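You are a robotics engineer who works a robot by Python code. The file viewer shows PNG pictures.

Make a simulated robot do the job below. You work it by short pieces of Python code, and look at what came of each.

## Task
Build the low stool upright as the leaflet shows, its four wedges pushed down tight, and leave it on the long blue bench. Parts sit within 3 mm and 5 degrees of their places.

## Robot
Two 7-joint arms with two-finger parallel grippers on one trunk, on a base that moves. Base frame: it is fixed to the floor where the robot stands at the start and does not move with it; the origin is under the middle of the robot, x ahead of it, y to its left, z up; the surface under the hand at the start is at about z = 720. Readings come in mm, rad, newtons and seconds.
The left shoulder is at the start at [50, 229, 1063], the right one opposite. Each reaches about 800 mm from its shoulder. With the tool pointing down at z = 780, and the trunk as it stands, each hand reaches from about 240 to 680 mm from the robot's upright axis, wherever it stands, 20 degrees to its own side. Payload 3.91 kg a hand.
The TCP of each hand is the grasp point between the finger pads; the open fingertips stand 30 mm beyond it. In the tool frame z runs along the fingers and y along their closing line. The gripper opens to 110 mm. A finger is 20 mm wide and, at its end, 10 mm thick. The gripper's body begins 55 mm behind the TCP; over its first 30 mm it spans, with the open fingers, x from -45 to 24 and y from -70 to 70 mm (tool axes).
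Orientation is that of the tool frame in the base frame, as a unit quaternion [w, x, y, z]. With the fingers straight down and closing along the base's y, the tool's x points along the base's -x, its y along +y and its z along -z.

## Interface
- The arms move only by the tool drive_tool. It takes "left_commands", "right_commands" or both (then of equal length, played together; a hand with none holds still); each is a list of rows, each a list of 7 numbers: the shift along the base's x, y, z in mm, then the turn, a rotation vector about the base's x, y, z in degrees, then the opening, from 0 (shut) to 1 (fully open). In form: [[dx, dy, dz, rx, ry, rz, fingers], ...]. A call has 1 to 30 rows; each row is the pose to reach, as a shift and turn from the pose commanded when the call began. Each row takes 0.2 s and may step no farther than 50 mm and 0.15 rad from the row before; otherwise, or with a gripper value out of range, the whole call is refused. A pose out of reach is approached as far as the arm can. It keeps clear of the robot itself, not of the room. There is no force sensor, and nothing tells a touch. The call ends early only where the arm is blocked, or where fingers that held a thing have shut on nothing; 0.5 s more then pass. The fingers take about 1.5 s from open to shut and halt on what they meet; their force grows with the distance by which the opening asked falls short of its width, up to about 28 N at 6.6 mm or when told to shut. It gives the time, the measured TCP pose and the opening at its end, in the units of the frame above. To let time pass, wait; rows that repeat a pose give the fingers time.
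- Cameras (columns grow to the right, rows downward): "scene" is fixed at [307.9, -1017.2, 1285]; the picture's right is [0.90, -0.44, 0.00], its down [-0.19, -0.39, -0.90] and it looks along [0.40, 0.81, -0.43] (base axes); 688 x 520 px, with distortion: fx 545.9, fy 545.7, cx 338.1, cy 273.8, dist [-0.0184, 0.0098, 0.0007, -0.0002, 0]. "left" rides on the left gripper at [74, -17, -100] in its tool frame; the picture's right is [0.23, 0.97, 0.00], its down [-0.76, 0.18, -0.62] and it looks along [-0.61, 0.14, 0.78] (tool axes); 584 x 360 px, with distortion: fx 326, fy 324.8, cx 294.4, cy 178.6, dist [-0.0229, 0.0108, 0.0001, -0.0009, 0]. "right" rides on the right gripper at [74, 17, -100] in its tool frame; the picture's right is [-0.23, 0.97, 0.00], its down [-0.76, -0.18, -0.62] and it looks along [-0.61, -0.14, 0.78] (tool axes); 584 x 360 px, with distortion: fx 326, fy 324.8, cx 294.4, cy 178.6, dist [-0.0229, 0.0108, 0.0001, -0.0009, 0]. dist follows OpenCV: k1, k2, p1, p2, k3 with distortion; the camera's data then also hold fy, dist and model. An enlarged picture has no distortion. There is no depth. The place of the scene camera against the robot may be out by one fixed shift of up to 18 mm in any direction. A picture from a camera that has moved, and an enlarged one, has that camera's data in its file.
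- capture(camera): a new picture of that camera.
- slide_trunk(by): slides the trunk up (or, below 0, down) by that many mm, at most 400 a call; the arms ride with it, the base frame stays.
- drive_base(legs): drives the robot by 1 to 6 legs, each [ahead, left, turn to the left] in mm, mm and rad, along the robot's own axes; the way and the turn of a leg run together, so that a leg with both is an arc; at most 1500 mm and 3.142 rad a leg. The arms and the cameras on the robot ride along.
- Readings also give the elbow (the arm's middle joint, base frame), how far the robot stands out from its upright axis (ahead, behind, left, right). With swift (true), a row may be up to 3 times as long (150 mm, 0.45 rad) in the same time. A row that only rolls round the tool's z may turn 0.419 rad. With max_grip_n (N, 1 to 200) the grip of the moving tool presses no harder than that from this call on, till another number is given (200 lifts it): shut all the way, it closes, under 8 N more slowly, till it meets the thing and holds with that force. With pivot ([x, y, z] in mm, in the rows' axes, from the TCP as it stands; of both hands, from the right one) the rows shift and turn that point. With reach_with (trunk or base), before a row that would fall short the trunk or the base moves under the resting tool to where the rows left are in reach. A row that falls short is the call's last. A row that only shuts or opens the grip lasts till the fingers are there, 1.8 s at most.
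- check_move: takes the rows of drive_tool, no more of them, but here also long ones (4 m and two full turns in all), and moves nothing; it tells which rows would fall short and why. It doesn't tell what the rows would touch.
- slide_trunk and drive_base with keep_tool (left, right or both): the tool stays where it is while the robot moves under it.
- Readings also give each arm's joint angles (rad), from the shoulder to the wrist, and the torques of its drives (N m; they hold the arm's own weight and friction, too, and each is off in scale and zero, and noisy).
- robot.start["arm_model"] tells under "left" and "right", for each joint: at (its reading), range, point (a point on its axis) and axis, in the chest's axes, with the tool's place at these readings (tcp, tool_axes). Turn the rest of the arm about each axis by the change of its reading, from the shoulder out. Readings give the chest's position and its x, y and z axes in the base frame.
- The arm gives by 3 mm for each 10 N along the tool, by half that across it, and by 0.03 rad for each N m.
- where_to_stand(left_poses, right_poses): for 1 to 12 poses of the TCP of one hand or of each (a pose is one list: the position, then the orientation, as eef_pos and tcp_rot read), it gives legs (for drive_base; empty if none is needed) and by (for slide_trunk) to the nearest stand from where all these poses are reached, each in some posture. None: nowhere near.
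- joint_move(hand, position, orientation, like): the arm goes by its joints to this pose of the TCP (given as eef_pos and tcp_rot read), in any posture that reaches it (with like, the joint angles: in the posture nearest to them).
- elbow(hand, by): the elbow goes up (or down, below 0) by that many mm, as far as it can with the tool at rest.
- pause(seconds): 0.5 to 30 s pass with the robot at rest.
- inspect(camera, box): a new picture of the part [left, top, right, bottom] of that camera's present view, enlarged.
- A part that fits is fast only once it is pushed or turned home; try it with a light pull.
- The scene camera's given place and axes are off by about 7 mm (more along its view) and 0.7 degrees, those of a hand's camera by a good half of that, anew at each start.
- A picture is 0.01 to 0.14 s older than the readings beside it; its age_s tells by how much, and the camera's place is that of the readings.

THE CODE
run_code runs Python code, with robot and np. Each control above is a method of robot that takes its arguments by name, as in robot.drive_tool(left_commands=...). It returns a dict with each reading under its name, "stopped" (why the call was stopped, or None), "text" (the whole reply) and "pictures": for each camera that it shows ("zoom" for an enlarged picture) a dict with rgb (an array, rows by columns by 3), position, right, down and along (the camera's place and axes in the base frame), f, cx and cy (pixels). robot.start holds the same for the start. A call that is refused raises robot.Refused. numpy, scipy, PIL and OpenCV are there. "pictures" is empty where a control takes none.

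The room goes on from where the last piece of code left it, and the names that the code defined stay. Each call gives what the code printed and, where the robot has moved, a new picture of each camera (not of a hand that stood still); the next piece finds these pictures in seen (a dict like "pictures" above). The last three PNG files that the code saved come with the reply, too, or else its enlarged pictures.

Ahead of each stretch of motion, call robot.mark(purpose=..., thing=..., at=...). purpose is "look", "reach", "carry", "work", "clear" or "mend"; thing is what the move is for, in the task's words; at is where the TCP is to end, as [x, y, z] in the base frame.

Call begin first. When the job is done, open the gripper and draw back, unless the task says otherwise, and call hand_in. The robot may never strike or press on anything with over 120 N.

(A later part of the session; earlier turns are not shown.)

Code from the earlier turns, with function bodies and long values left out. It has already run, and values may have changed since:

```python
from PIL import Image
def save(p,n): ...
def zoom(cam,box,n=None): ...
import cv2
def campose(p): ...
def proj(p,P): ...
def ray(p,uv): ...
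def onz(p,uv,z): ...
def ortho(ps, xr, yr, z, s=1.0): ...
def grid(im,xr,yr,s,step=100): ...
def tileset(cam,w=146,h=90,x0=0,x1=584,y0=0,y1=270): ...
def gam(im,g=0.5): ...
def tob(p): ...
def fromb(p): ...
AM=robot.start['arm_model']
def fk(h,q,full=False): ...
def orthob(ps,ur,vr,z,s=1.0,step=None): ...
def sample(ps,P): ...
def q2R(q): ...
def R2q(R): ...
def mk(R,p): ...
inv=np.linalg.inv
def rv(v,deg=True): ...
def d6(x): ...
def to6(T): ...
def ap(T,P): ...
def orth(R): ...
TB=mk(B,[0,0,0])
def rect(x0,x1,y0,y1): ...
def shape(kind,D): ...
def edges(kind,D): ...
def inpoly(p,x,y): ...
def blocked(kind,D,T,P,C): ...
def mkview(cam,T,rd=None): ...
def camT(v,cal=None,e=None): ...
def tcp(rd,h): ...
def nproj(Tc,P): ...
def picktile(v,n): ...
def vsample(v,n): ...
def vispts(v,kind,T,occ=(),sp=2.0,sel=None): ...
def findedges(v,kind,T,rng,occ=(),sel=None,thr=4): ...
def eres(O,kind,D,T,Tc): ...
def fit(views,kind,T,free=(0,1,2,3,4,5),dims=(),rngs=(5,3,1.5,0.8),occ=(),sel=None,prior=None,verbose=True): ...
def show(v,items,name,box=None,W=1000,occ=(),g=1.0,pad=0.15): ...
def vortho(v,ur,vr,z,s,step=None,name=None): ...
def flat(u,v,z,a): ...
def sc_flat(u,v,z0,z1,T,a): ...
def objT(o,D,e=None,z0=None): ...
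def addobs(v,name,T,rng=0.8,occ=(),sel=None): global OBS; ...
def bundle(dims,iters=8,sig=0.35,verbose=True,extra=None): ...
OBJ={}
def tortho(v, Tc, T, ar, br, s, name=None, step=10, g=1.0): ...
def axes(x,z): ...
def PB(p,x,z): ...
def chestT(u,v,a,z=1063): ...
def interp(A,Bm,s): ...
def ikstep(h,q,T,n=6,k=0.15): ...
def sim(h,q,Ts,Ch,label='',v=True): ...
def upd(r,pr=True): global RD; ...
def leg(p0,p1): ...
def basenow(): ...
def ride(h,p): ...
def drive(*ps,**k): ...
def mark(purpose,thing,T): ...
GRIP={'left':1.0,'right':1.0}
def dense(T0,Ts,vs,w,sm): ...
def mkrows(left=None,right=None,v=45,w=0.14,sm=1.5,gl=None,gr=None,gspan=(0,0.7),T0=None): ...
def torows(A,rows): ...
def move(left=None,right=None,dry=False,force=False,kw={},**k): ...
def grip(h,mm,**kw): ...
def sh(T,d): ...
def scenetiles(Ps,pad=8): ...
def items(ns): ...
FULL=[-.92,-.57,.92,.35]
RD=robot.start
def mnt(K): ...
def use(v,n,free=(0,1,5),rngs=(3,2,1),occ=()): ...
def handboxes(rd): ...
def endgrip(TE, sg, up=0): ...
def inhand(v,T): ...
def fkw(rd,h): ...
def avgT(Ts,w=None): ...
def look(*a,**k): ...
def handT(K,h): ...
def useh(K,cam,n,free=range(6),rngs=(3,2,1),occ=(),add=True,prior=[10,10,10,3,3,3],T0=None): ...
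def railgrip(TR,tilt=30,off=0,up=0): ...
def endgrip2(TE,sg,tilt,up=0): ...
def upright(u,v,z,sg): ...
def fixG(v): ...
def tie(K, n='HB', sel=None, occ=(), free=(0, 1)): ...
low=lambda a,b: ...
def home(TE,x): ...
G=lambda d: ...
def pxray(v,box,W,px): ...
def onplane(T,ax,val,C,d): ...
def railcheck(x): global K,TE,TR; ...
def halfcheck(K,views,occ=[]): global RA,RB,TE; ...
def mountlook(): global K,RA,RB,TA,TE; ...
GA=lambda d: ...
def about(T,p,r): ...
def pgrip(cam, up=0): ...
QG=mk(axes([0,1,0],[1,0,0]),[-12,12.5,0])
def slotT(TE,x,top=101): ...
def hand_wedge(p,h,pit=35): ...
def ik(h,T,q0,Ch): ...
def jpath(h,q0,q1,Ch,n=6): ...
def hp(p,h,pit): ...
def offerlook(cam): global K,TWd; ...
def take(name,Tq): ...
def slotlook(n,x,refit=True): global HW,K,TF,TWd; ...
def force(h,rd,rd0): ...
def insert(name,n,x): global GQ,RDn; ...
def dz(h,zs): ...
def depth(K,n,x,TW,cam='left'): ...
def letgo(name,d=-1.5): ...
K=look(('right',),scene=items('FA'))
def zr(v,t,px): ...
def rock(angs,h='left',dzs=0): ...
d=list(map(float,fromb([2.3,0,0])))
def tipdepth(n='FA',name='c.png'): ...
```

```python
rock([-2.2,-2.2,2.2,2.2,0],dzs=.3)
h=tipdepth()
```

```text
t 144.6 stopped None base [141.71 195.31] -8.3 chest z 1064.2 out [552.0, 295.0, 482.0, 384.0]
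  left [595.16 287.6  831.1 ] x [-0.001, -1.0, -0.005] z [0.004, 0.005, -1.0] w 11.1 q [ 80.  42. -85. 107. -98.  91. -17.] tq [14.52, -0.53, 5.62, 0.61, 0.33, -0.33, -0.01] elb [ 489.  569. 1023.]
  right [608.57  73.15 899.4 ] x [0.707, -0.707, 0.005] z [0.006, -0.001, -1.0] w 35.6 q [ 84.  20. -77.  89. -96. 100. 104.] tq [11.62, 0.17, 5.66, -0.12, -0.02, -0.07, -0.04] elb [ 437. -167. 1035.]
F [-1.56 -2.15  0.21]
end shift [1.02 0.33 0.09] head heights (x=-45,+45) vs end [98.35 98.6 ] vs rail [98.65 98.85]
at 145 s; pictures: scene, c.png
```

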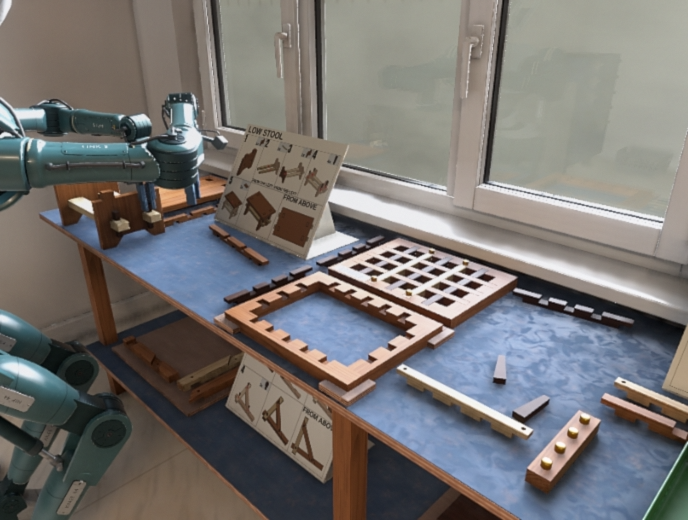

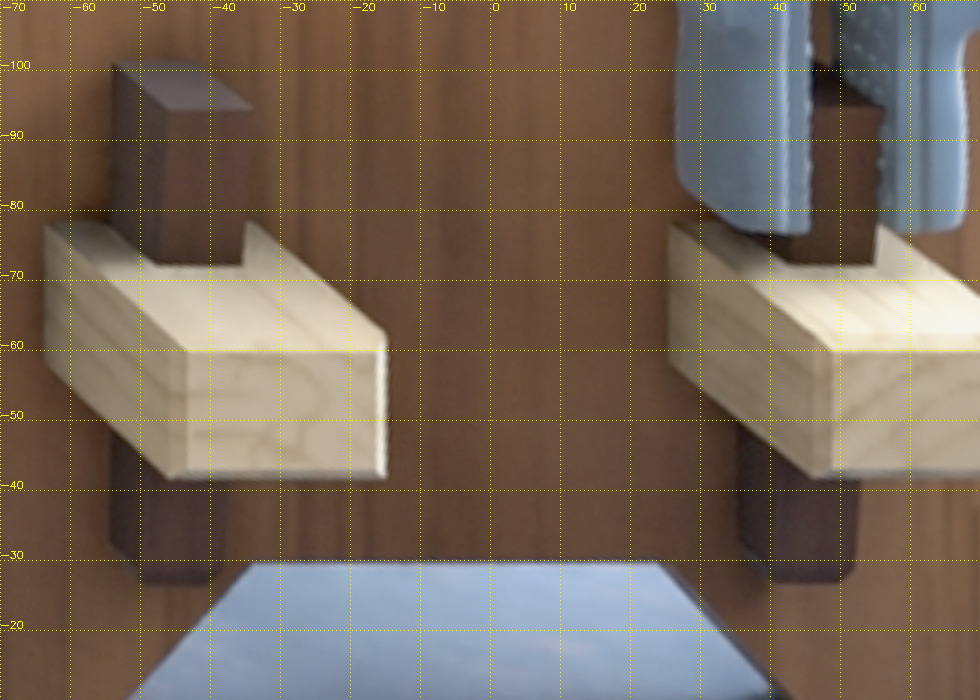

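```python
def qdepth(K,n,x,top=99,name='a.png'):
    v=K['left'];T0=OBJ[n]['T'];occ=[('rail',home(T0,s)) for s in(45,-45)]+[('wedge',slotT(T0,s,top)) for s in(45,-45)]
    good=lambda a,b:not(abs(a[0])>85 and abs(b[0])>85) and max(a[1],b[1])<140
    TF=fit([v],'end',T0,rngs=(2.5,1.5,1,.5),prior=[3,2,3,.3,.2,.1],occ=occ,sel=good,verbose=False)
    # picture of the wedge's sloping face; rows run up the face from the rail's top
    P=TF@mk(axes([1,0,0],[0,-.139,.990]),[x,75,27])
    p=tortho(v,camT(v),P,(-2.5,2.5),(-12,40),20,step=None,g=.6).astype(float).mean(1);p=cv2.GaussianBlur(p,(1,0),0.01,sigmaY=5);g=np.linalg.norm(np.gradient(p,axis=0),axis=1)
    i=g[:440].argmax();j=i+340+g[i+340:i+640].argmax();a=i/20-12;b=j/20-12
    print('end',to6(inv(T0)@TF),'slot edge',a,'head edge',b,'=> head vs rail',75+(b-a)*.99)
    if name: show(v,[('end',TF)]+[('rail',home(TF,s)) for s in(45,-45)],name,box=FULL,W=1100,g=.7)
    return TF,75+(b-a)*.99
Kold=K;qdepth(Kold,'FA',45)
K=look(('left',));TF,_=qdepth(K,'FA',45)
```

```text
end [ 0.87  0.07  0.75 -0.09  0.27  0.  ] slot edge -1.1999999999999993 head edge 21.35 => head vs rail 97.3245
left [ 71.71 -16.69 -99.91] [ 0.01 -0.12  0.11]
right [ 73.48  18.48 -99.97] [-0.13 -0.01  0.  ]
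end [ 1.85 -0.26 -0.36  0.03  0.45  0.  ] slot edge -0.75 head edge 23.549999999999997 => head vs rail 99.057
at 145 s; pictures: a.png
```

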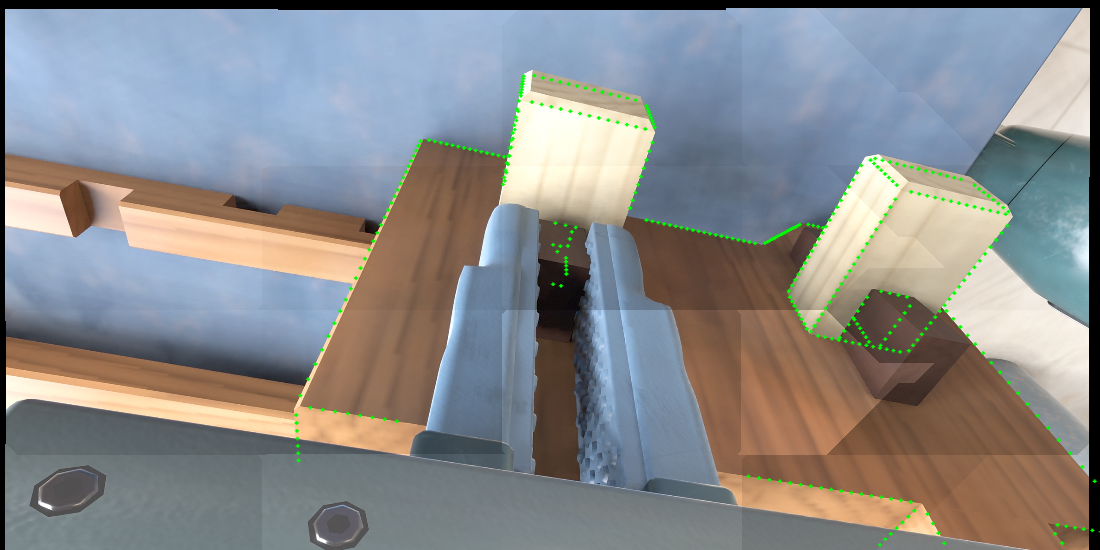

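```python
import inspect as _i
names=['letgo','move','drive','ride','grip','dz','hand_wedge','offerlook','take','slotT','slotlook','insert','qdepth','pgrip','look','fit','use','useh','inhand','handT','show','mark','sim','hp','PB','chestT']
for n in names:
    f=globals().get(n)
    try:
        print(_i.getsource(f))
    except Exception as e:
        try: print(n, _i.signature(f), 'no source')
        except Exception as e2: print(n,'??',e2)
print(basenow())
```

```text
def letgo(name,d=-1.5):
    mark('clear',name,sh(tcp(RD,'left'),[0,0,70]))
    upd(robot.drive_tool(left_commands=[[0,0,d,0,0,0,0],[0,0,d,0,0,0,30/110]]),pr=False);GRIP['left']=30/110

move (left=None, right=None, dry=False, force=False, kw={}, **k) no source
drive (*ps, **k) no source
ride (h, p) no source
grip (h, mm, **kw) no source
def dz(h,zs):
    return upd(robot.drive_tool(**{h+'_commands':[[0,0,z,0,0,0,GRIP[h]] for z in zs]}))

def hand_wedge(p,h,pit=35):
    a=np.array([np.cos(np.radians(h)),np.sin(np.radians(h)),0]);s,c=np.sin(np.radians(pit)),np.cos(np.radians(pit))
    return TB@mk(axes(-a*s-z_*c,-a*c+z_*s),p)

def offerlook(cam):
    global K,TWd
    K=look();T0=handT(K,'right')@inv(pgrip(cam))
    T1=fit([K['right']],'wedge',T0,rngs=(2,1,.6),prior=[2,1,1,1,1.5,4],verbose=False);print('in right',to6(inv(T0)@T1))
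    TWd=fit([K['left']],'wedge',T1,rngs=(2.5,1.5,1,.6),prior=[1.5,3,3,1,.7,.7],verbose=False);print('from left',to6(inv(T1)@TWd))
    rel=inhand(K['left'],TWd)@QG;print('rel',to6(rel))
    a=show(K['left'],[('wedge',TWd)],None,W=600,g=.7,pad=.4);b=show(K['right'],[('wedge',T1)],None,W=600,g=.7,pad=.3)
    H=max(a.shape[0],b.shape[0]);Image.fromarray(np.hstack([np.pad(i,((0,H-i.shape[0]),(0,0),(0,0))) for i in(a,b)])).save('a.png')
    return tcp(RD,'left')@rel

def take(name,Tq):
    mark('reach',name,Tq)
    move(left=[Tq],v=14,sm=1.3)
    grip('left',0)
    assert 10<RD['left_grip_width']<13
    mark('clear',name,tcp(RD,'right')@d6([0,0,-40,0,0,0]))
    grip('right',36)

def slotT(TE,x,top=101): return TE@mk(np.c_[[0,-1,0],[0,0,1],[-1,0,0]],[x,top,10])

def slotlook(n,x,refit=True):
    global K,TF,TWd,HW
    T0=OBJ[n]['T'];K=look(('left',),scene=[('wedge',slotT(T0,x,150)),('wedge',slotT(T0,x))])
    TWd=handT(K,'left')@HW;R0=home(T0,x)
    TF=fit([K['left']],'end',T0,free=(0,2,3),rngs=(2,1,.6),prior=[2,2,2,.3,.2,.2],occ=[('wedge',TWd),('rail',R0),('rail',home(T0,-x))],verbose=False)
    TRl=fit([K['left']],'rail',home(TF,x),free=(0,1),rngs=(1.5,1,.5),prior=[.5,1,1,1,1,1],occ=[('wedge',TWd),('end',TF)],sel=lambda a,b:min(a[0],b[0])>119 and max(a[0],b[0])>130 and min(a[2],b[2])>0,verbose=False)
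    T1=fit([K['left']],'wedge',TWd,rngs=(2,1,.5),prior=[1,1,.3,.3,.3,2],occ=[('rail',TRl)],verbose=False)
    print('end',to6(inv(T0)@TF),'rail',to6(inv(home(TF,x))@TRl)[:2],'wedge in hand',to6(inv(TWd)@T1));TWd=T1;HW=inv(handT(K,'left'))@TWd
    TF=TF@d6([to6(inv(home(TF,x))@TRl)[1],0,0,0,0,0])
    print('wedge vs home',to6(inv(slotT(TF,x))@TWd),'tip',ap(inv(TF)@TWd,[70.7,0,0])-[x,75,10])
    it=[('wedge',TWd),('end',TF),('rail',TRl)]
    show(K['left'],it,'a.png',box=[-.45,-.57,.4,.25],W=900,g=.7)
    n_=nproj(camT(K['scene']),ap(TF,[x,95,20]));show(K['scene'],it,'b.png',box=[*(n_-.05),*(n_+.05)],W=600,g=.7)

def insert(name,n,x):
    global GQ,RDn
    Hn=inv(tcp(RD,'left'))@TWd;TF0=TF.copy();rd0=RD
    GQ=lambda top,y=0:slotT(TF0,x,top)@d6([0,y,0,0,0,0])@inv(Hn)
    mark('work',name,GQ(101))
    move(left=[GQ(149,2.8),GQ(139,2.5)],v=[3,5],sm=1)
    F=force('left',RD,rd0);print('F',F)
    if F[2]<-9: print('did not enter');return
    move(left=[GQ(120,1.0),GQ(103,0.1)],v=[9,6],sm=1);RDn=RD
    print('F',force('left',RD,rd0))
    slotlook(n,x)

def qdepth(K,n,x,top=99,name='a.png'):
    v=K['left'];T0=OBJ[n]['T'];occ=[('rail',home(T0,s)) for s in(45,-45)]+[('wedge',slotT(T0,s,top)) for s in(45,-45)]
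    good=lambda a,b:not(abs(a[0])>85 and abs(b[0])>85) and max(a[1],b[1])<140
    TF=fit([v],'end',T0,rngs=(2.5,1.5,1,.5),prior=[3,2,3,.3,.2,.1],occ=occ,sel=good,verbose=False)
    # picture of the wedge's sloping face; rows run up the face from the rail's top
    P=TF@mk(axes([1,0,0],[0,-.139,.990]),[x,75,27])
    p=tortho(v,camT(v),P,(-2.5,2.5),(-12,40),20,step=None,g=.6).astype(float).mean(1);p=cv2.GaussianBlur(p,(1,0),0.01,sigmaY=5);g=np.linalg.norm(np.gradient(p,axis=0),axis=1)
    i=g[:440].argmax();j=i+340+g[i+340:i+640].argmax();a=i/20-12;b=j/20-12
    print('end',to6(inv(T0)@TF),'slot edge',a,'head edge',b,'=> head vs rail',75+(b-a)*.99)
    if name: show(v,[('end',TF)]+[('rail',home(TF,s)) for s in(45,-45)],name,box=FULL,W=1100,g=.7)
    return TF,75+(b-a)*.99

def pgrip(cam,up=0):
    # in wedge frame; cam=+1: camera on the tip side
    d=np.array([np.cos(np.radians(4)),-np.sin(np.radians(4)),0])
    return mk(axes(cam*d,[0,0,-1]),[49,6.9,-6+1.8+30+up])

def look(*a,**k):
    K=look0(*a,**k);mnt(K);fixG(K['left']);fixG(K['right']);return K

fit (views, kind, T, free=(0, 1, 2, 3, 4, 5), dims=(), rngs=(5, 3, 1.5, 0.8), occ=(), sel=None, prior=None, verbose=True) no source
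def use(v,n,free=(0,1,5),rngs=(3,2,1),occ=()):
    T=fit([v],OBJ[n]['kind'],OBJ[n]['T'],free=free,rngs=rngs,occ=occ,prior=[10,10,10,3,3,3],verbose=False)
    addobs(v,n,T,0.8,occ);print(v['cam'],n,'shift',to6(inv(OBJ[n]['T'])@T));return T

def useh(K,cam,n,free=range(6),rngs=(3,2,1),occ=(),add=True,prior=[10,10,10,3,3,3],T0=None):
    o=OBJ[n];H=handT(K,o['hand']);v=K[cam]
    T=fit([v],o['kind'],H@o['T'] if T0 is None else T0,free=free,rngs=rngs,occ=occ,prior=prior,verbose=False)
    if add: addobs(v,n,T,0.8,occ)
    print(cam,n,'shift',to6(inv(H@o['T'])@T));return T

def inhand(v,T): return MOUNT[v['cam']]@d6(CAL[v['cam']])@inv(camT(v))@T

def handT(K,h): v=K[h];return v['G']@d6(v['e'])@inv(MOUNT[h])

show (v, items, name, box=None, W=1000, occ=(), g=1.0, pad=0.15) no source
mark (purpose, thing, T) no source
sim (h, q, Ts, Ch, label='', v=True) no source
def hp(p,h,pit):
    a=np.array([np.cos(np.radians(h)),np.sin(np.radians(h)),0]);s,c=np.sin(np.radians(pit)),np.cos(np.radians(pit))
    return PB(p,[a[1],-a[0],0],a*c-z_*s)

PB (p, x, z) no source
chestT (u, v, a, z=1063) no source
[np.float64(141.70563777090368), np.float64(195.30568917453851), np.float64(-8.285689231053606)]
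at 145 s; pictures: none, as the robot has not moved
```

```python
for c,n in (('scene','a.png'),('left','b.png'),('right','c.png')):
    r=robot.capture(camera=c);Image.fromarray(r['pictures'][c]['rgb']).resize((r['pictures'][c]['rgb'].shape[1]*2,r['pictures'][c]['rgb'].shape[0]*2)).save(n)
print({k:v for k,v in RD.items() if k not in('pictures','text')})
for n,o in OBJ.items(): print(n,o['kind'],o.get('hand'),to6(inv(TB)@o['T']))
import dis
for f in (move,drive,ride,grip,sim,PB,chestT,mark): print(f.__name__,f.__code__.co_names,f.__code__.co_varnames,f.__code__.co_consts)
```

```text
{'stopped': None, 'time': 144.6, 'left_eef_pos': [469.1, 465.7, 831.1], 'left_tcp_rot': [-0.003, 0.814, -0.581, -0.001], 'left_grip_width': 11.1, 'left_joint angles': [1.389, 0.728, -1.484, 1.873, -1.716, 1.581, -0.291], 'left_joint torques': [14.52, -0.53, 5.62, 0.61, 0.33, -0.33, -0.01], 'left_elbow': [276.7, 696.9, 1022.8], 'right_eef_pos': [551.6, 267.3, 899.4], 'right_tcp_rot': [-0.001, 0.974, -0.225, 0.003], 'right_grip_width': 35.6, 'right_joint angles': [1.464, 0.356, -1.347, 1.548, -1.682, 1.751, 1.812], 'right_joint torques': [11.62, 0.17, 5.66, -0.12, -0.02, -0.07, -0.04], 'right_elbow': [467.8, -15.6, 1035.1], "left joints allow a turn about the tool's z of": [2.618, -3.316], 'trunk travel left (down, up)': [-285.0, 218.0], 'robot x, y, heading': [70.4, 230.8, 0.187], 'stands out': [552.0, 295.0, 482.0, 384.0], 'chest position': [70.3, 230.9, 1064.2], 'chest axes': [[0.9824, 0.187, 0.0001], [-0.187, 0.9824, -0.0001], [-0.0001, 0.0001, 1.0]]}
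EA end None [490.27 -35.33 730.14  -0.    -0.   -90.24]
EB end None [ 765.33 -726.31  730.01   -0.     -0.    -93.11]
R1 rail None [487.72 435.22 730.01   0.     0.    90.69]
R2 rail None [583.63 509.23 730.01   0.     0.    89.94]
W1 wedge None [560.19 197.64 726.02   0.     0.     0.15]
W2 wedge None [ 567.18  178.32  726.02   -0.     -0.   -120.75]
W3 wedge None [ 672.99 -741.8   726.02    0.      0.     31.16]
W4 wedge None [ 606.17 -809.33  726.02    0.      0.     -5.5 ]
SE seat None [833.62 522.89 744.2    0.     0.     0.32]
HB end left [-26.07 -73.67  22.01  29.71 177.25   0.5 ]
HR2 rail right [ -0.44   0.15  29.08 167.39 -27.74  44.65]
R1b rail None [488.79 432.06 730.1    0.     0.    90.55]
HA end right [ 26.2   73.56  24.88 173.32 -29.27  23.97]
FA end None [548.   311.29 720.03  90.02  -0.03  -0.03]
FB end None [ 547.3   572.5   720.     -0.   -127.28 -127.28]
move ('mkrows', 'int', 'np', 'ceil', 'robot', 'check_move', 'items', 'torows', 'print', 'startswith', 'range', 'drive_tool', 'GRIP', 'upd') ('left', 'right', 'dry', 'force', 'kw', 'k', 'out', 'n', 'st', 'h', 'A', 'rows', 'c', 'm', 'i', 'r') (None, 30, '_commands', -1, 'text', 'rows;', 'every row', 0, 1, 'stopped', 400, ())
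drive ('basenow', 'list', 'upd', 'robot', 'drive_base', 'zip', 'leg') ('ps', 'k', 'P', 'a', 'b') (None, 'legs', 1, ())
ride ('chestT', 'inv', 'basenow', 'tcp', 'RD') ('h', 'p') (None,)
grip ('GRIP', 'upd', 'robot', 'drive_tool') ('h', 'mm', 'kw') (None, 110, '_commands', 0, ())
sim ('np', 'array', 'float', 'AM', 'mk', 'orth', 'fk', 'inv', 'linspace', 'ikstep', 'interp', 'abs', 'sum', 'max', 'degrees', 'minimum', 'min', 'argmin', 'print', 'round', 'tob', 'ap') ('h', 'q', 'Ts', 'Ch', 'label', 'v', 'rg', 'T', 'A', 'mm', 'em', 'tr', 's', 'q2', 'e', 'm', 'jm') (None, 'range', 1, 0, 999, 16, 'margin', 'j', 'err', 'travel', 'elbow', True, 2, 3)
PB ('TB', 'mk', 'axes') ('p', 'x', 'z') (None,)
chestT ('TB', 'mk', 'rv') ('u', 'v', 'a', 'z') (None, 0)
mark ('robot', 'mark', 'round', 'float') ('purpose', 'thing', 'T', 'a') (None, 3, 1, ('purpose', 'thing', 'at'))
at 145 s; pictures: a.png, b.png, c.png
```

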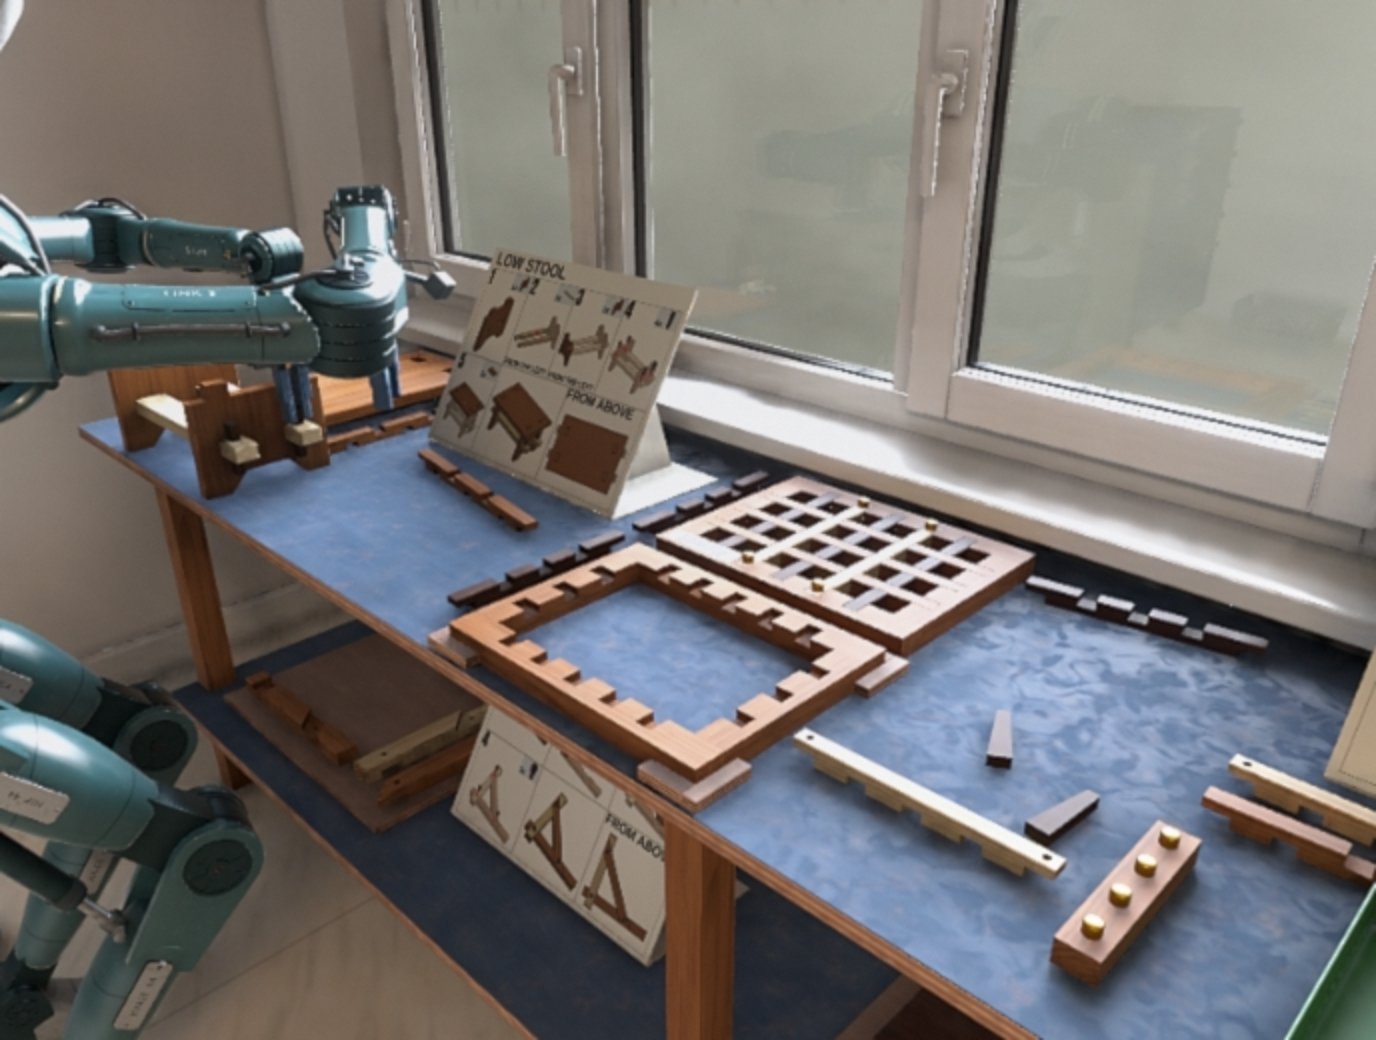

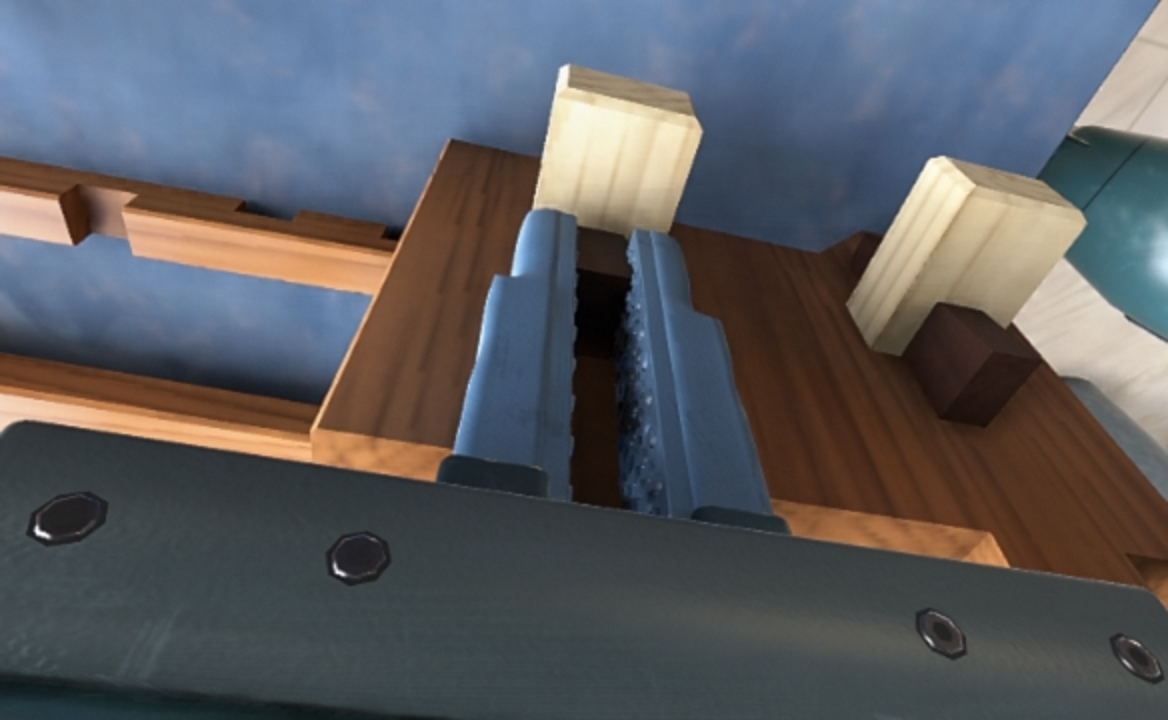

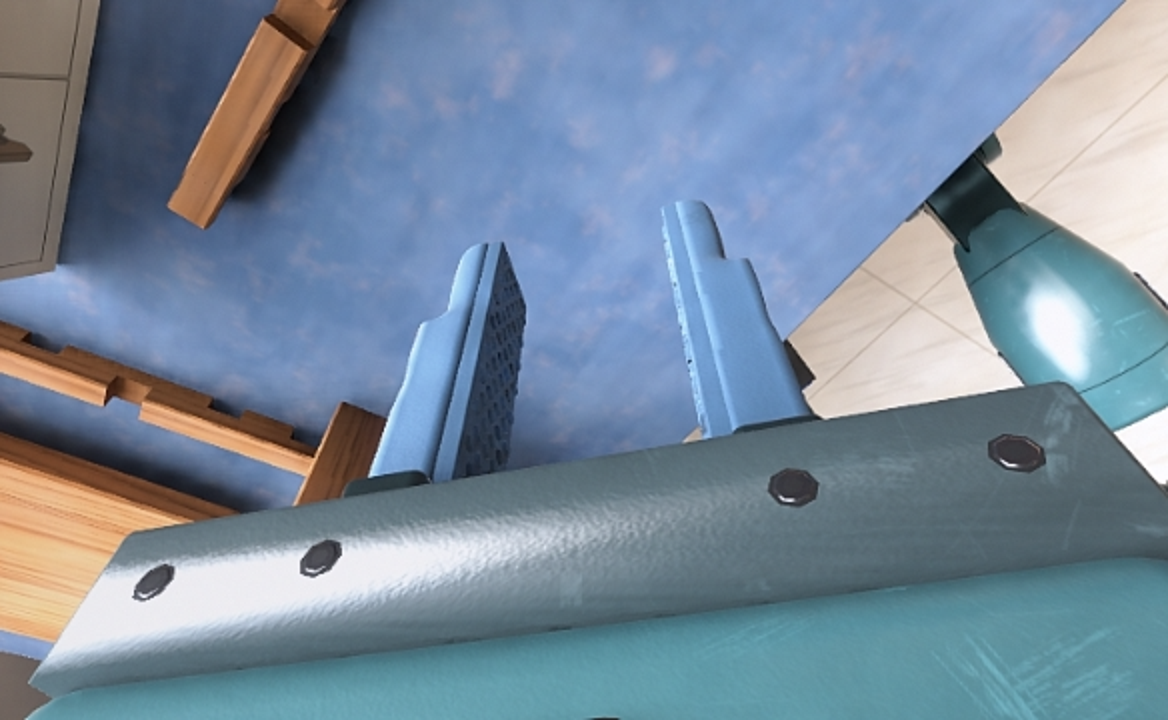

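```python
r=robot.inspect(camera='scene',box=[205,115,365,265]);im=r['pictures']['zoom']['rgb'];print(im.shape);Image.fromarray(im).resize((im.shape[1]*2,im.shape[0]*2),Image.LANCZOS).save('a.png')
print(QG, to6(QG)); print(pgrip(1)); 
```

```text
(516, 688, 3)
[[  0.    0.    1.  -12. ]
 [  1.    0.    0.   12.5]
 [  0.    1.    0.    0. ]
 [  0.    0.    0.    1. ]] [-12.    12.5    0.    69.28  69.28  69.28]
[[ 1.   -0.07  0.   49.  ]
 [-0.07 -1.    0.    6.9 ]
 [ 0.   -0.   -1.   25.8 ]
 [ 0.    0.    0.    1.  ]]
look (hands=('left', 'right'), scene=None) ('mkview', 'tileset', 'zoom', 'RD', 'scenetiles', 'np', 'concatenate', 'ap', 'edges', 'DIM', 'reshape', 'values') ('hands', 'scene', 'sib', 'h', 'k', 'T', 'v') (None, ('left', 'right'), 260, ('y1',), (0, 0, 584, 360), 'scene', -1, 3, 'sib')
at 145 s; pictures: a.png
```

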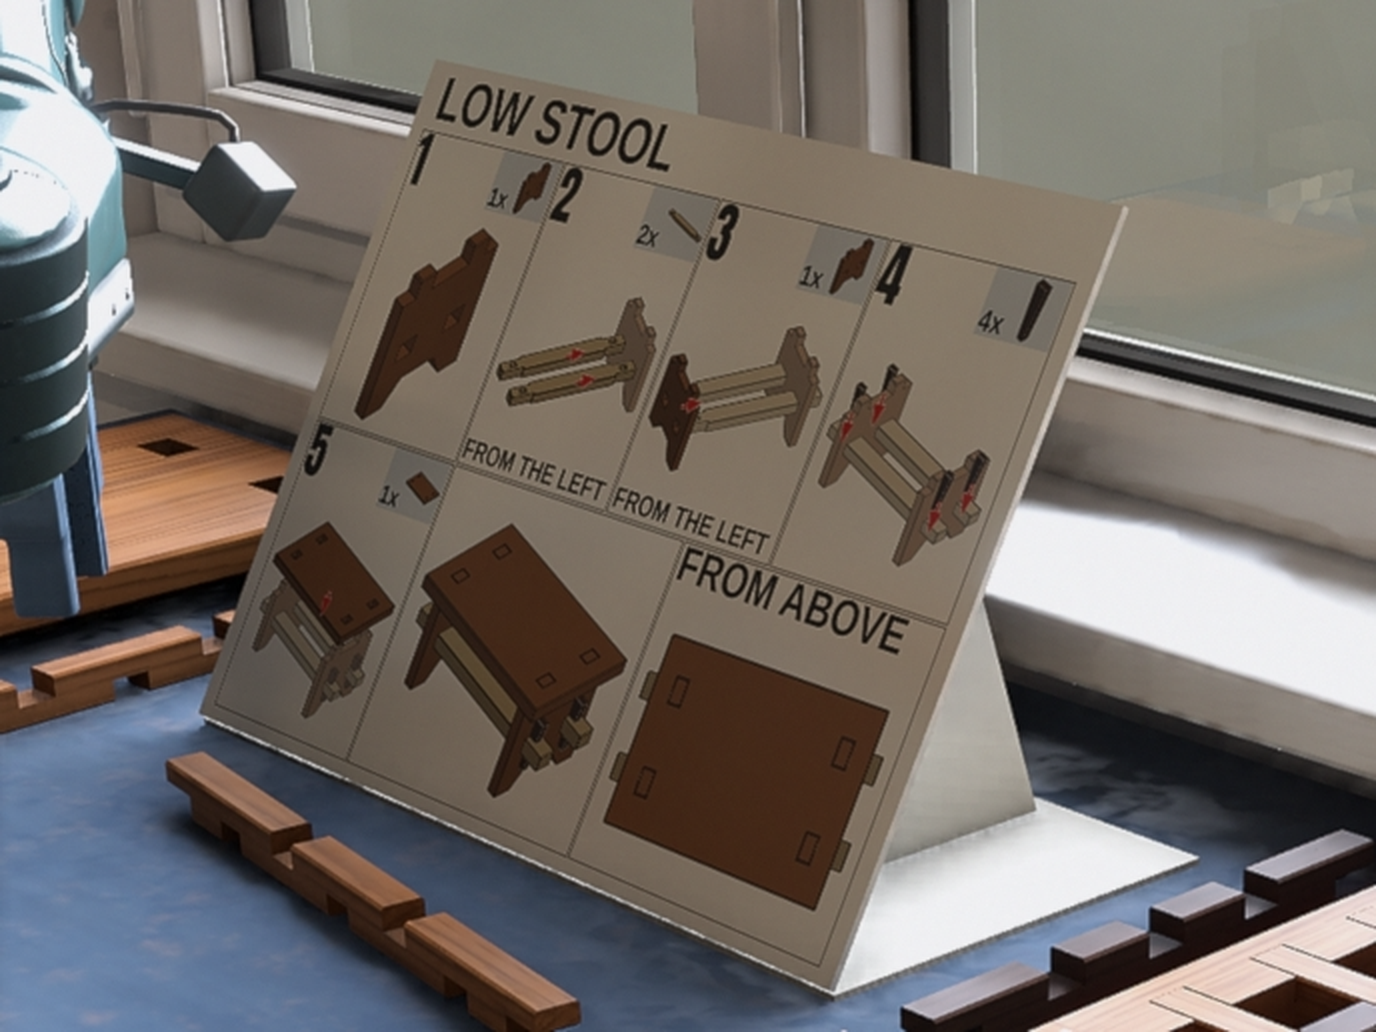

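```python
ST3=(165,-350,-3);C3=chestT(*ST3,1064);Cn=chestT(*basenow(),1064)
HO=hand_wedge([590,-400,915],105)
Lpre=HO@QG@d6([0,0,-42,0,0,0])
G3=OBJ['W3']['T']@pgrip(1);G4=OBJ['W4']['T']@pgrip(1)
Rd=Cn@inv(C3)
for nme,T in (('Lpre',Lpre),('Lpre now',Rd@Lpre),('G3',G3),('G3 now',Rd@sh(G3,[0,0,80])),('G4',G4),('Rho',HO@pgrip(1))):
    B=inv(TB)@T;print(nme,B[:3,3],'x',B[:3,0],'z',B[:3,2])
Lc=tcp(RD,'left')
ql=sim('left',RD['left_joint angles'],[sh(Lc,[0,-3,85]),Rd@Lpre],Cn,'L')
qr=sim('right',RD['right_joint angles'],[Rd@sh(G3,[0,0,90])],Cn,'R')
print(ql,qr)
```

```text
Lpre [ 594.06 -366.85  959.23] x [ 0.97  0.26 -0.  ] z [ 0.15 -0.55 -0.82]
Lpre now [567.39 139.   959.23] x [ 0.99  0.17 -0.  ] z [ 0.1  -0.57 -0.82]
G3 [ 711.35 -710.54  751.82] x [0.89 0.46 0.  ] z [ 0.  0. -1.]
G3 now [ 652.52 -214.03  831.82] x [0.93 0.37 0.  ] z [ 0.  0. -1.]
G4 [ 655.61 -807.16  751.82] x [ 0.99 -0.17  0.  ] z [ 0.  0. -1.]
Rho [ 609.41 -445.78  889.66] x [ 0.08 -0.57 -0.82] z [-0.21  0.79 -0.57]
Traceback (most recent call last):
  File "code85", line 9, in <module>
    ql=sim('left',RD['left_joint angles'],[sh(Lc,[0,-3,85]),Rd@Lpre],Cn,'L')
                                           ~~^^^^^^^^^^^^^^
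  File "code9", line 9, in fromb
    def fromb(p): return np.asarray(p,float)@B.T
                         ~~~~~~~~~~~~~~~~~~~^~~~
ValueError: matmul: Input operand 1 has a mismatch in its core dimension 0, with gufunc signature (n?,k),(k,m?)->(n?,m?) (size 4 is different from 3)
at 145 s; pictures: none, as the robot has not moved
```

```python
B=TB[:3,:3].copy();print(B,fromb([1,0,0]),tob(RD['left_eef_pos']))
def pb(nme,T):
    X=inv(TB)@T;print(nme,X[:3,3],'x',X[:3,0],'z',X[:3,2])
Lc=tcp(RD,'left')
ql=sim('left',RD['left_joint angles'],[sh(Lc,[0,-3,85]),Rd@Lpre],Cn,'L')
qr=sim('right',RD['right_joint angles'],[Rd@sh(G3,[0,0,90])],Cn,'R')
print(ql,qr)
```

```text
[[ 0.95 -0.33  0.  ]
 [ 0.33  0.95  0.  ]
 [ 0.    0.    1.  ]] [0.95 0.33 0.  ] [595.16 287.6  831.1 ]
L left [ 90.  41. -82. 107. -88.  98. -15.] margin 17 j 6 err 0.0 travel 34 elbow [ 496.  565. 1066.]
L left [ 88.  35. -78. 113. -91.  66.  96.] margin 18 j 6 err 0.0 travel 191 elbow [ 509.  539. 1057.]
R right [ 82.  45. -82.  69. -96.  90.  -6.] margin 15 j 6 err 0.0 travel 173 elbow [ 358. -275. 1034.]
[ 1.53  0.62 -1.35  1.98 -1.59  1.15  1.68] [ 1.43  0.78 -1.43  1.2  -1.68  1.57 -0.11]
at 145 s; pictures: none, as the robot has not moved
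```

```python
qr2=sim('right',qr,[G3,sh(G3,[0,0,80]),HO@pgrip(1),HO@pgrip(1)@d6([0,0,-45,0,0,0]),sh(G4,[0,0,80]),G4,sh(G4,[0,0,80])],C3,'R')
ST4=(142,195,-8);C4=chestT(*ST4,1064)
HO2=hand_wedge([590,185,915],105)
pre=lambda x:slotT(OBJ['FB']['T'],x,154)@d6([0,3,0,0,0,0])@QG
pb('pre -45',pre(-45));pb('pre 45',pre(45))
ql2=sim('left',ql,[HO@QG],C3,'L')
ql3=sim('left',ql2,[sh(pre(-45),[0,0,90]),pre(-45),sh(pre(-45),[0,0,-58]),sh(pre(-45),[0,0,40]),HO2@QG,sh(pre(45),[0,0,90]),pre(45),sh(pre(45),[0,0,-58])],C4,'L')
print(np.degrees(AM['left']['range']),np.degrees(AM['right']['range']))
```

```text
R right [ 74.  42. -85.  64. -98.  80.  -8.] margin 26 j 6 err 0.0 travel 33 elbow [ 426. -787.  999.]
R right [ 82.  45. -84.  69. -96.  88.  -7.] margin 27 j 6 err 0.0 travel 29 elbow [ 424. -798. 1033.]
R right [ 71.  43. -75.  92. -53.  68. 114.] margin 15 j 6 err 0.0 travel 272 elbow [ 421. -791.  992.]
R right [ 74.  46. -73.  90. -50.  74. 112.] margin 41 j 6 err 0.0 travel 20 elbow [ 413. -803. 1005.]
R right [ 81.  60. -84.  75. -94.  87.  21.] margin 17 j 6 err 0.0 travel 218 elbow [ 358. -849. 1038.]
R right [ 73.  58. -86.  71. -95.  77.  20.] margin 29 j 6 err 0.0 travel 30 elbow [ 365. -841. 1012.]
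R right [ 81.  60. -84.  75. -94.  87.  21.] margin 28 j 6 err 0.0 travel 30 elbow [ 358. -849. 1040.]
pre -45 [592.3 598.  886. ] x [-0.  1.  0.] z [ 0.  0. -1.]
pre 45 [502.3 598.  886. ] x [-0.  1.  0.] z [ 0.  0. -1.]
L left [ 85.  31. -81. 110. -96.  63.  97.] margin 31 j 4 err 0.0 travel 22 elbow [ 508.    6. 1042.]
L left [ 97.  82. -79. 100. -86. 107. 116.] margin 8 j 6 err 0.0 travel 183 elbow [ 327.  707. 1075.]
L left [ 89.  85. -86. 103. -90.  92. 116.] margin 9 j 6 err 0.0 travel 41 elbow [ 314.  712. 1064.]
L left [ 83.  84. -91. 102. -92.  83. 116.] margin 23 j 6 err 0.0 travel 24 elbow [ 317.  711. 1057.]
L left [ 92.  84. -83. 102. -88.  99. 116.] margin 16 j 6 err 0.0 travel 41 elbow [ 318.  711. 1069.]
L left [ 86.  45. -82. 114. -92.  61.  92.] margin 19 j 6 err 0.0 travel 143 elbow [ 483.  585. 1049.]
L left [ 98.  97. -77. 118. -81. 109. 120.] margin 6 j 6 err 0.0 travel 185 elbow [ 248.  724. 1066.]
L left [ 89. 100. -86. 121. -89.  92. 119.] margin 7 j 6 err 0.0 travel 52 elbow [ 230.  725. 1066.]
L left [ 83. 100. -93. 121. -94.  81. 119.] margin 23 j 4 err 0.0 travel 31 elbow [ 234.  725. 1067.]
[[ -66.  170.]
 [ -23.  147.]
 [-147.  147.]
 [   2.  144.]
 [-164.  164.]
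 [-115.  115.]
 [-172.  172.]] [[ -66.  170.]
 [ -23.  147.]
 [-147.  147.]
 [   2.  144.]
 [-164.  164.]
 [-115.  115.]
 [-172.  172.]]
at 145 s; pictures: none, as the robot has not moved
```

```python
letgo('first wedge',-0.5)
Lc=tcp(RD,'left');Cn=chestT(*basenow(),1064);Rd=Cn@inv(C3)
mark('clear','first wedge',Rd@Lpre)
r=move(left=[sh(Lc,[0,-2,40]),sh(Lc,[-5,-25,85]),Rd@Lpre],right=[Rd@sh(G3,[0,0,90])],v=35,gl=36)
print(RD['stopped'])
mark('reach','third wedge',G3)
drive(ST3)
print(basenow())
```

```text
18 rows; every row is in reach
t 149.4 stopped None base [141.71 195.31] -8.3 chest z 1064.0 out [663.0, 295.0, 456.0, 496.0]
  left [566.38 139.51 960.1 ] x [0.985, 0.172, 0.0] z [0.1, -0.57, -0.816] w 35.8 q [ 84.  35. -73. 114. -93.  69.  96.] tq [14.04, -0.27, 6.41, -0.72, 0.02, -0.9, -0.08] elb [ 507.  538. 1043.]
  right [ 652.6  -214.56  842.9 ] x [0.926, 0.376, -0.0] z [-0.002, 0.004, -1.0] w 35.6 q [ 80.  45. -79.  68. -98.  91.  -7.] tq [11.62, 1.09, 5.21, 0.66, -0.01, -0.1, 0.03] elb [ 360. -274. 1029.]
None
t 154.6 stopped None base [ 166.96 -344.74] -2.6 chest z 1063.9 out [663.0, 295.0, 456.0, 495.0]
  left [ 598.27 -356.08  960.4 ] x [0.964, 0.266, 0.0] z [0.154, -0.558, -0.816] w 35.8 q [ 84.  35. -73. 114. -93.  69.  96.] tq [14.06, -0.34, 5.98, -1.02, -0.16, -0.77, 0.0] elb [ 502.   33. 1042.]
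  right [ 719.78 -701.66  843.  ] x [0.886, 0.464, -0.001] z [-0.002, 0.002, -1.0] w 35.6 q [ 80.  45. -79.  68. -98.  91.  -7.] tq [11.66, 0.91, 5.08, 0.69, -0.07, -0.05, -0.04] elb [ 431. -790. 1030.]
[np.float64(166.96025651881175), np.float64(-344.7388036516525), np.float64(-2.613407059258458)]
at 155 s; pictures: scene, right, left
```

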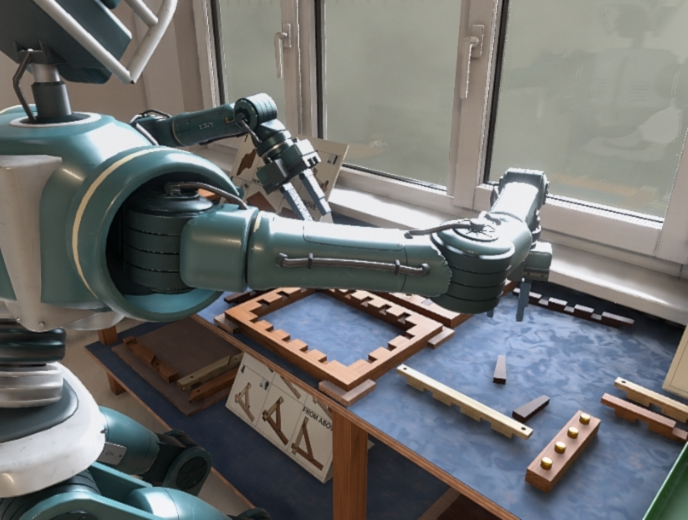

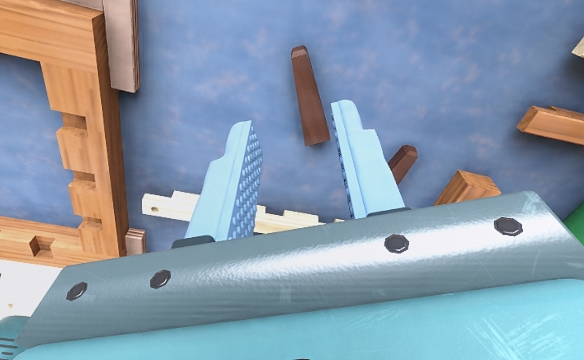

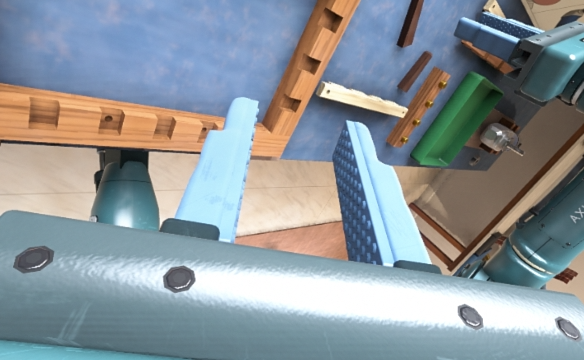

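```python
K=look(('right',))
T=fit([K['right']],'wedge',OBJ['W3']['T'],free=(0,1,5),rngs=(4,2,1,.6))
print(to6(inv(OBJ['W3']['T'])@T))
T6=fit([K['right']],'wedge',T,free=(0,1,2,5),rngs=(1,.6));print(to6(inv(OBJ['W3']['T'])@T6))
Tg=tcp(RD,'right')@inhand(K['right'],T)@pgrip(1);pb('Tg',Tg)
show(K['right'],[('wedge',T)],'a.png',W=700,g=.7,pad=.4);
```

```text
left [ 74.33 -18.03 -99.83] [ 0.07 -0.11 -0.01]
right [ 71.98  16.69 -99.62] [-0.2   0.06 -0.01]
wedge [('right', 97, 0.02)] b [ 671.83 -742.98  726.02    0.      0.     31.09] {}
[-1.6  -0.41  0.    0.    0.   -0.07]
wedge [('right', 97, 0.02)] b [ 671.88 -742.96  726.17    0.      0.     31.08] {}
[-1.54 -0.42  0.14  0.    0.   -0.08]
Tg [ 711.1  -711.45  751.5 ] x [0.89 0.46 0.  ] z [ 0.  0. -1.]
at 155 s; pictures: a.png
```

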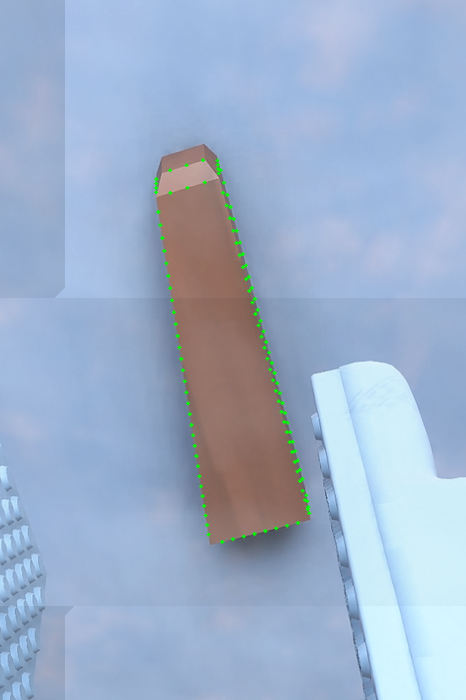

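```python
Tg=sh(Tg,[0,0,.3])
mark('reach','third wedge',Tg)
move(right=[sh(Tg,[0,0,25]),Tg],v=[28,12],sm=1.2)
e=to6(inv(Tg)@tcp(RD,'right'));print(e)
if np.abs(e[:3]).max()<2: grip('right',0)
```

```text
6 rows; every row is in reach
t 156.3 stopped None base [ 166.9  -344.93] -2.6 chest z 1063.9 out [654.0, 295.0, 455.0, 494.0]
  left [ 598.39 -356.33  960.3 ] x [0.964, 0.266, 0.0] z [0.154, -0.558, -0.816] w 35.8 q [ 84.  35. -73. 114. -93.  69.  96.] tq [14.27, -0.54, 5.87, -1.22, -0.15, -0.76, -0.05] elb [ 502.   33. 1042.]
  right [ 710.42 -710.71  751.4 ] x [0.89, 0.456, -0.001] z [-0.002, 0.002, -1.0] w 35.6 q [  72.   44.  -81.   65. -100.   81.   -9.] tq [11.13, 1.64, 5.14, 0.45, -0.03, -0.11, -0.04] elb [ 425. -786.  992.]
[-0.27 -0.97  0.4   0.15 -0.13 -0.06]
t 157.0 stopped None base [ 166.93 -344.83] -2.6 chest z 1063.9 out [654.0, 295.0, 455.0, 494.0]
  left [ 598.36 -356.43  960.3 ] x [0.964, 0.266, 0.0] z [0.154, -0.558, -0.816] w 35.8 q [ 84.  35. -73. 114. -93.  69.  96.] tq [14.22, -0.45, 5.89, -0.99, -0.19, -0.73, -0.01] elb [ 502.   33. 1042.]
  right [ 710.39 -710.81  751.4 ] x [0.89, 0.456, -0.001] z [-0.002, 0.002, -1.0] w 13.6 q [  72.   44.  -81.   66. -100.   81.   -8.] tq [11.24, 1.04, 4.77, 0.22, 0.0, -0.11, -0.04] elb [ 425. -786.  992.]
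at 157 s; pictures: scene, right
```

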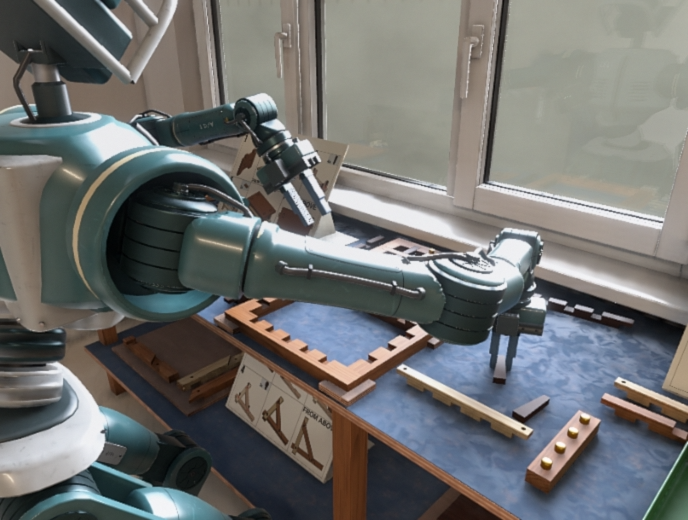

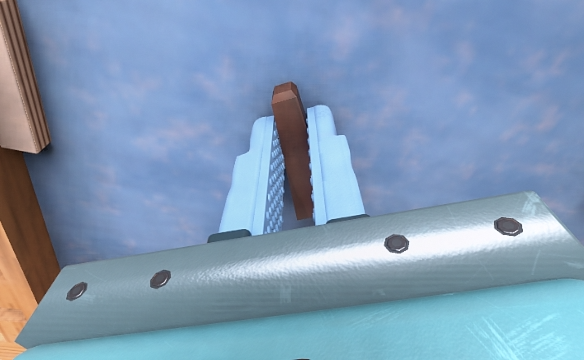

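```python
HO=tcp(RD,'left')@inv(QG@d6([0,0,-42,0,0,0]));Rho=HO@pgrip(1);Rc=tcp(RD,'right')
mark('carry','third wedge',Rho)
move(right=[sh(Rc,[0,0,12]),sh(Rc,[-10,15,70]),sh(Rho,[3,-35,-15]),Rho],v=[12,30,40,20],sm=1.4)
Tq=offerlook(1)
```

```text
21 rows; every row is in reach
t 161.7 stopped None base [ 166.9  -344.93] -2.6 chest z 1063.9 out [552.0, 295.0, 455.0, 493.0]
  left [ 598.33 -356.52  960.3 ] x [0.964, 0.266, 0.0] z [0.154, -0.558, -0.816] w 35.8 q [ 84.  35. -73. 114. -93.  69.  96.] tq [14.15, -0.32, 5.84, -1.04, -0.16, -0.8, -0.02] elb [ 502.   33. 1042.]
  right [ 614.7  -433.97  890.4 ] x [0.088, -0.575, -0.813] z [-0.224, 0.784, -0.579] w 13.6 q [ 66.  42. -68.  92. -58.  72. 116.] tq [10.51, 1.19, 5.84, 0.8, 0.48, -0.37, -0.02] elb [ 428. -777.  972.]
left [ 74.39 -18.04 -99.96] [ 0.08 -0.12 -0.02]
right [  75.7    19.06 -100.35] [-0.03 -0.04  0.02]
in right [ 0.15  0.1   0.02 -0.02 -0.   -0.04]
from left [ 0.01  0.65  0.78 -0.07 -0.13  0.03]
rel [ 0.33 -0.41 42.39 -0.2   0.05 -0.49]
at 162 s; pictures: scene, right, a.png
```

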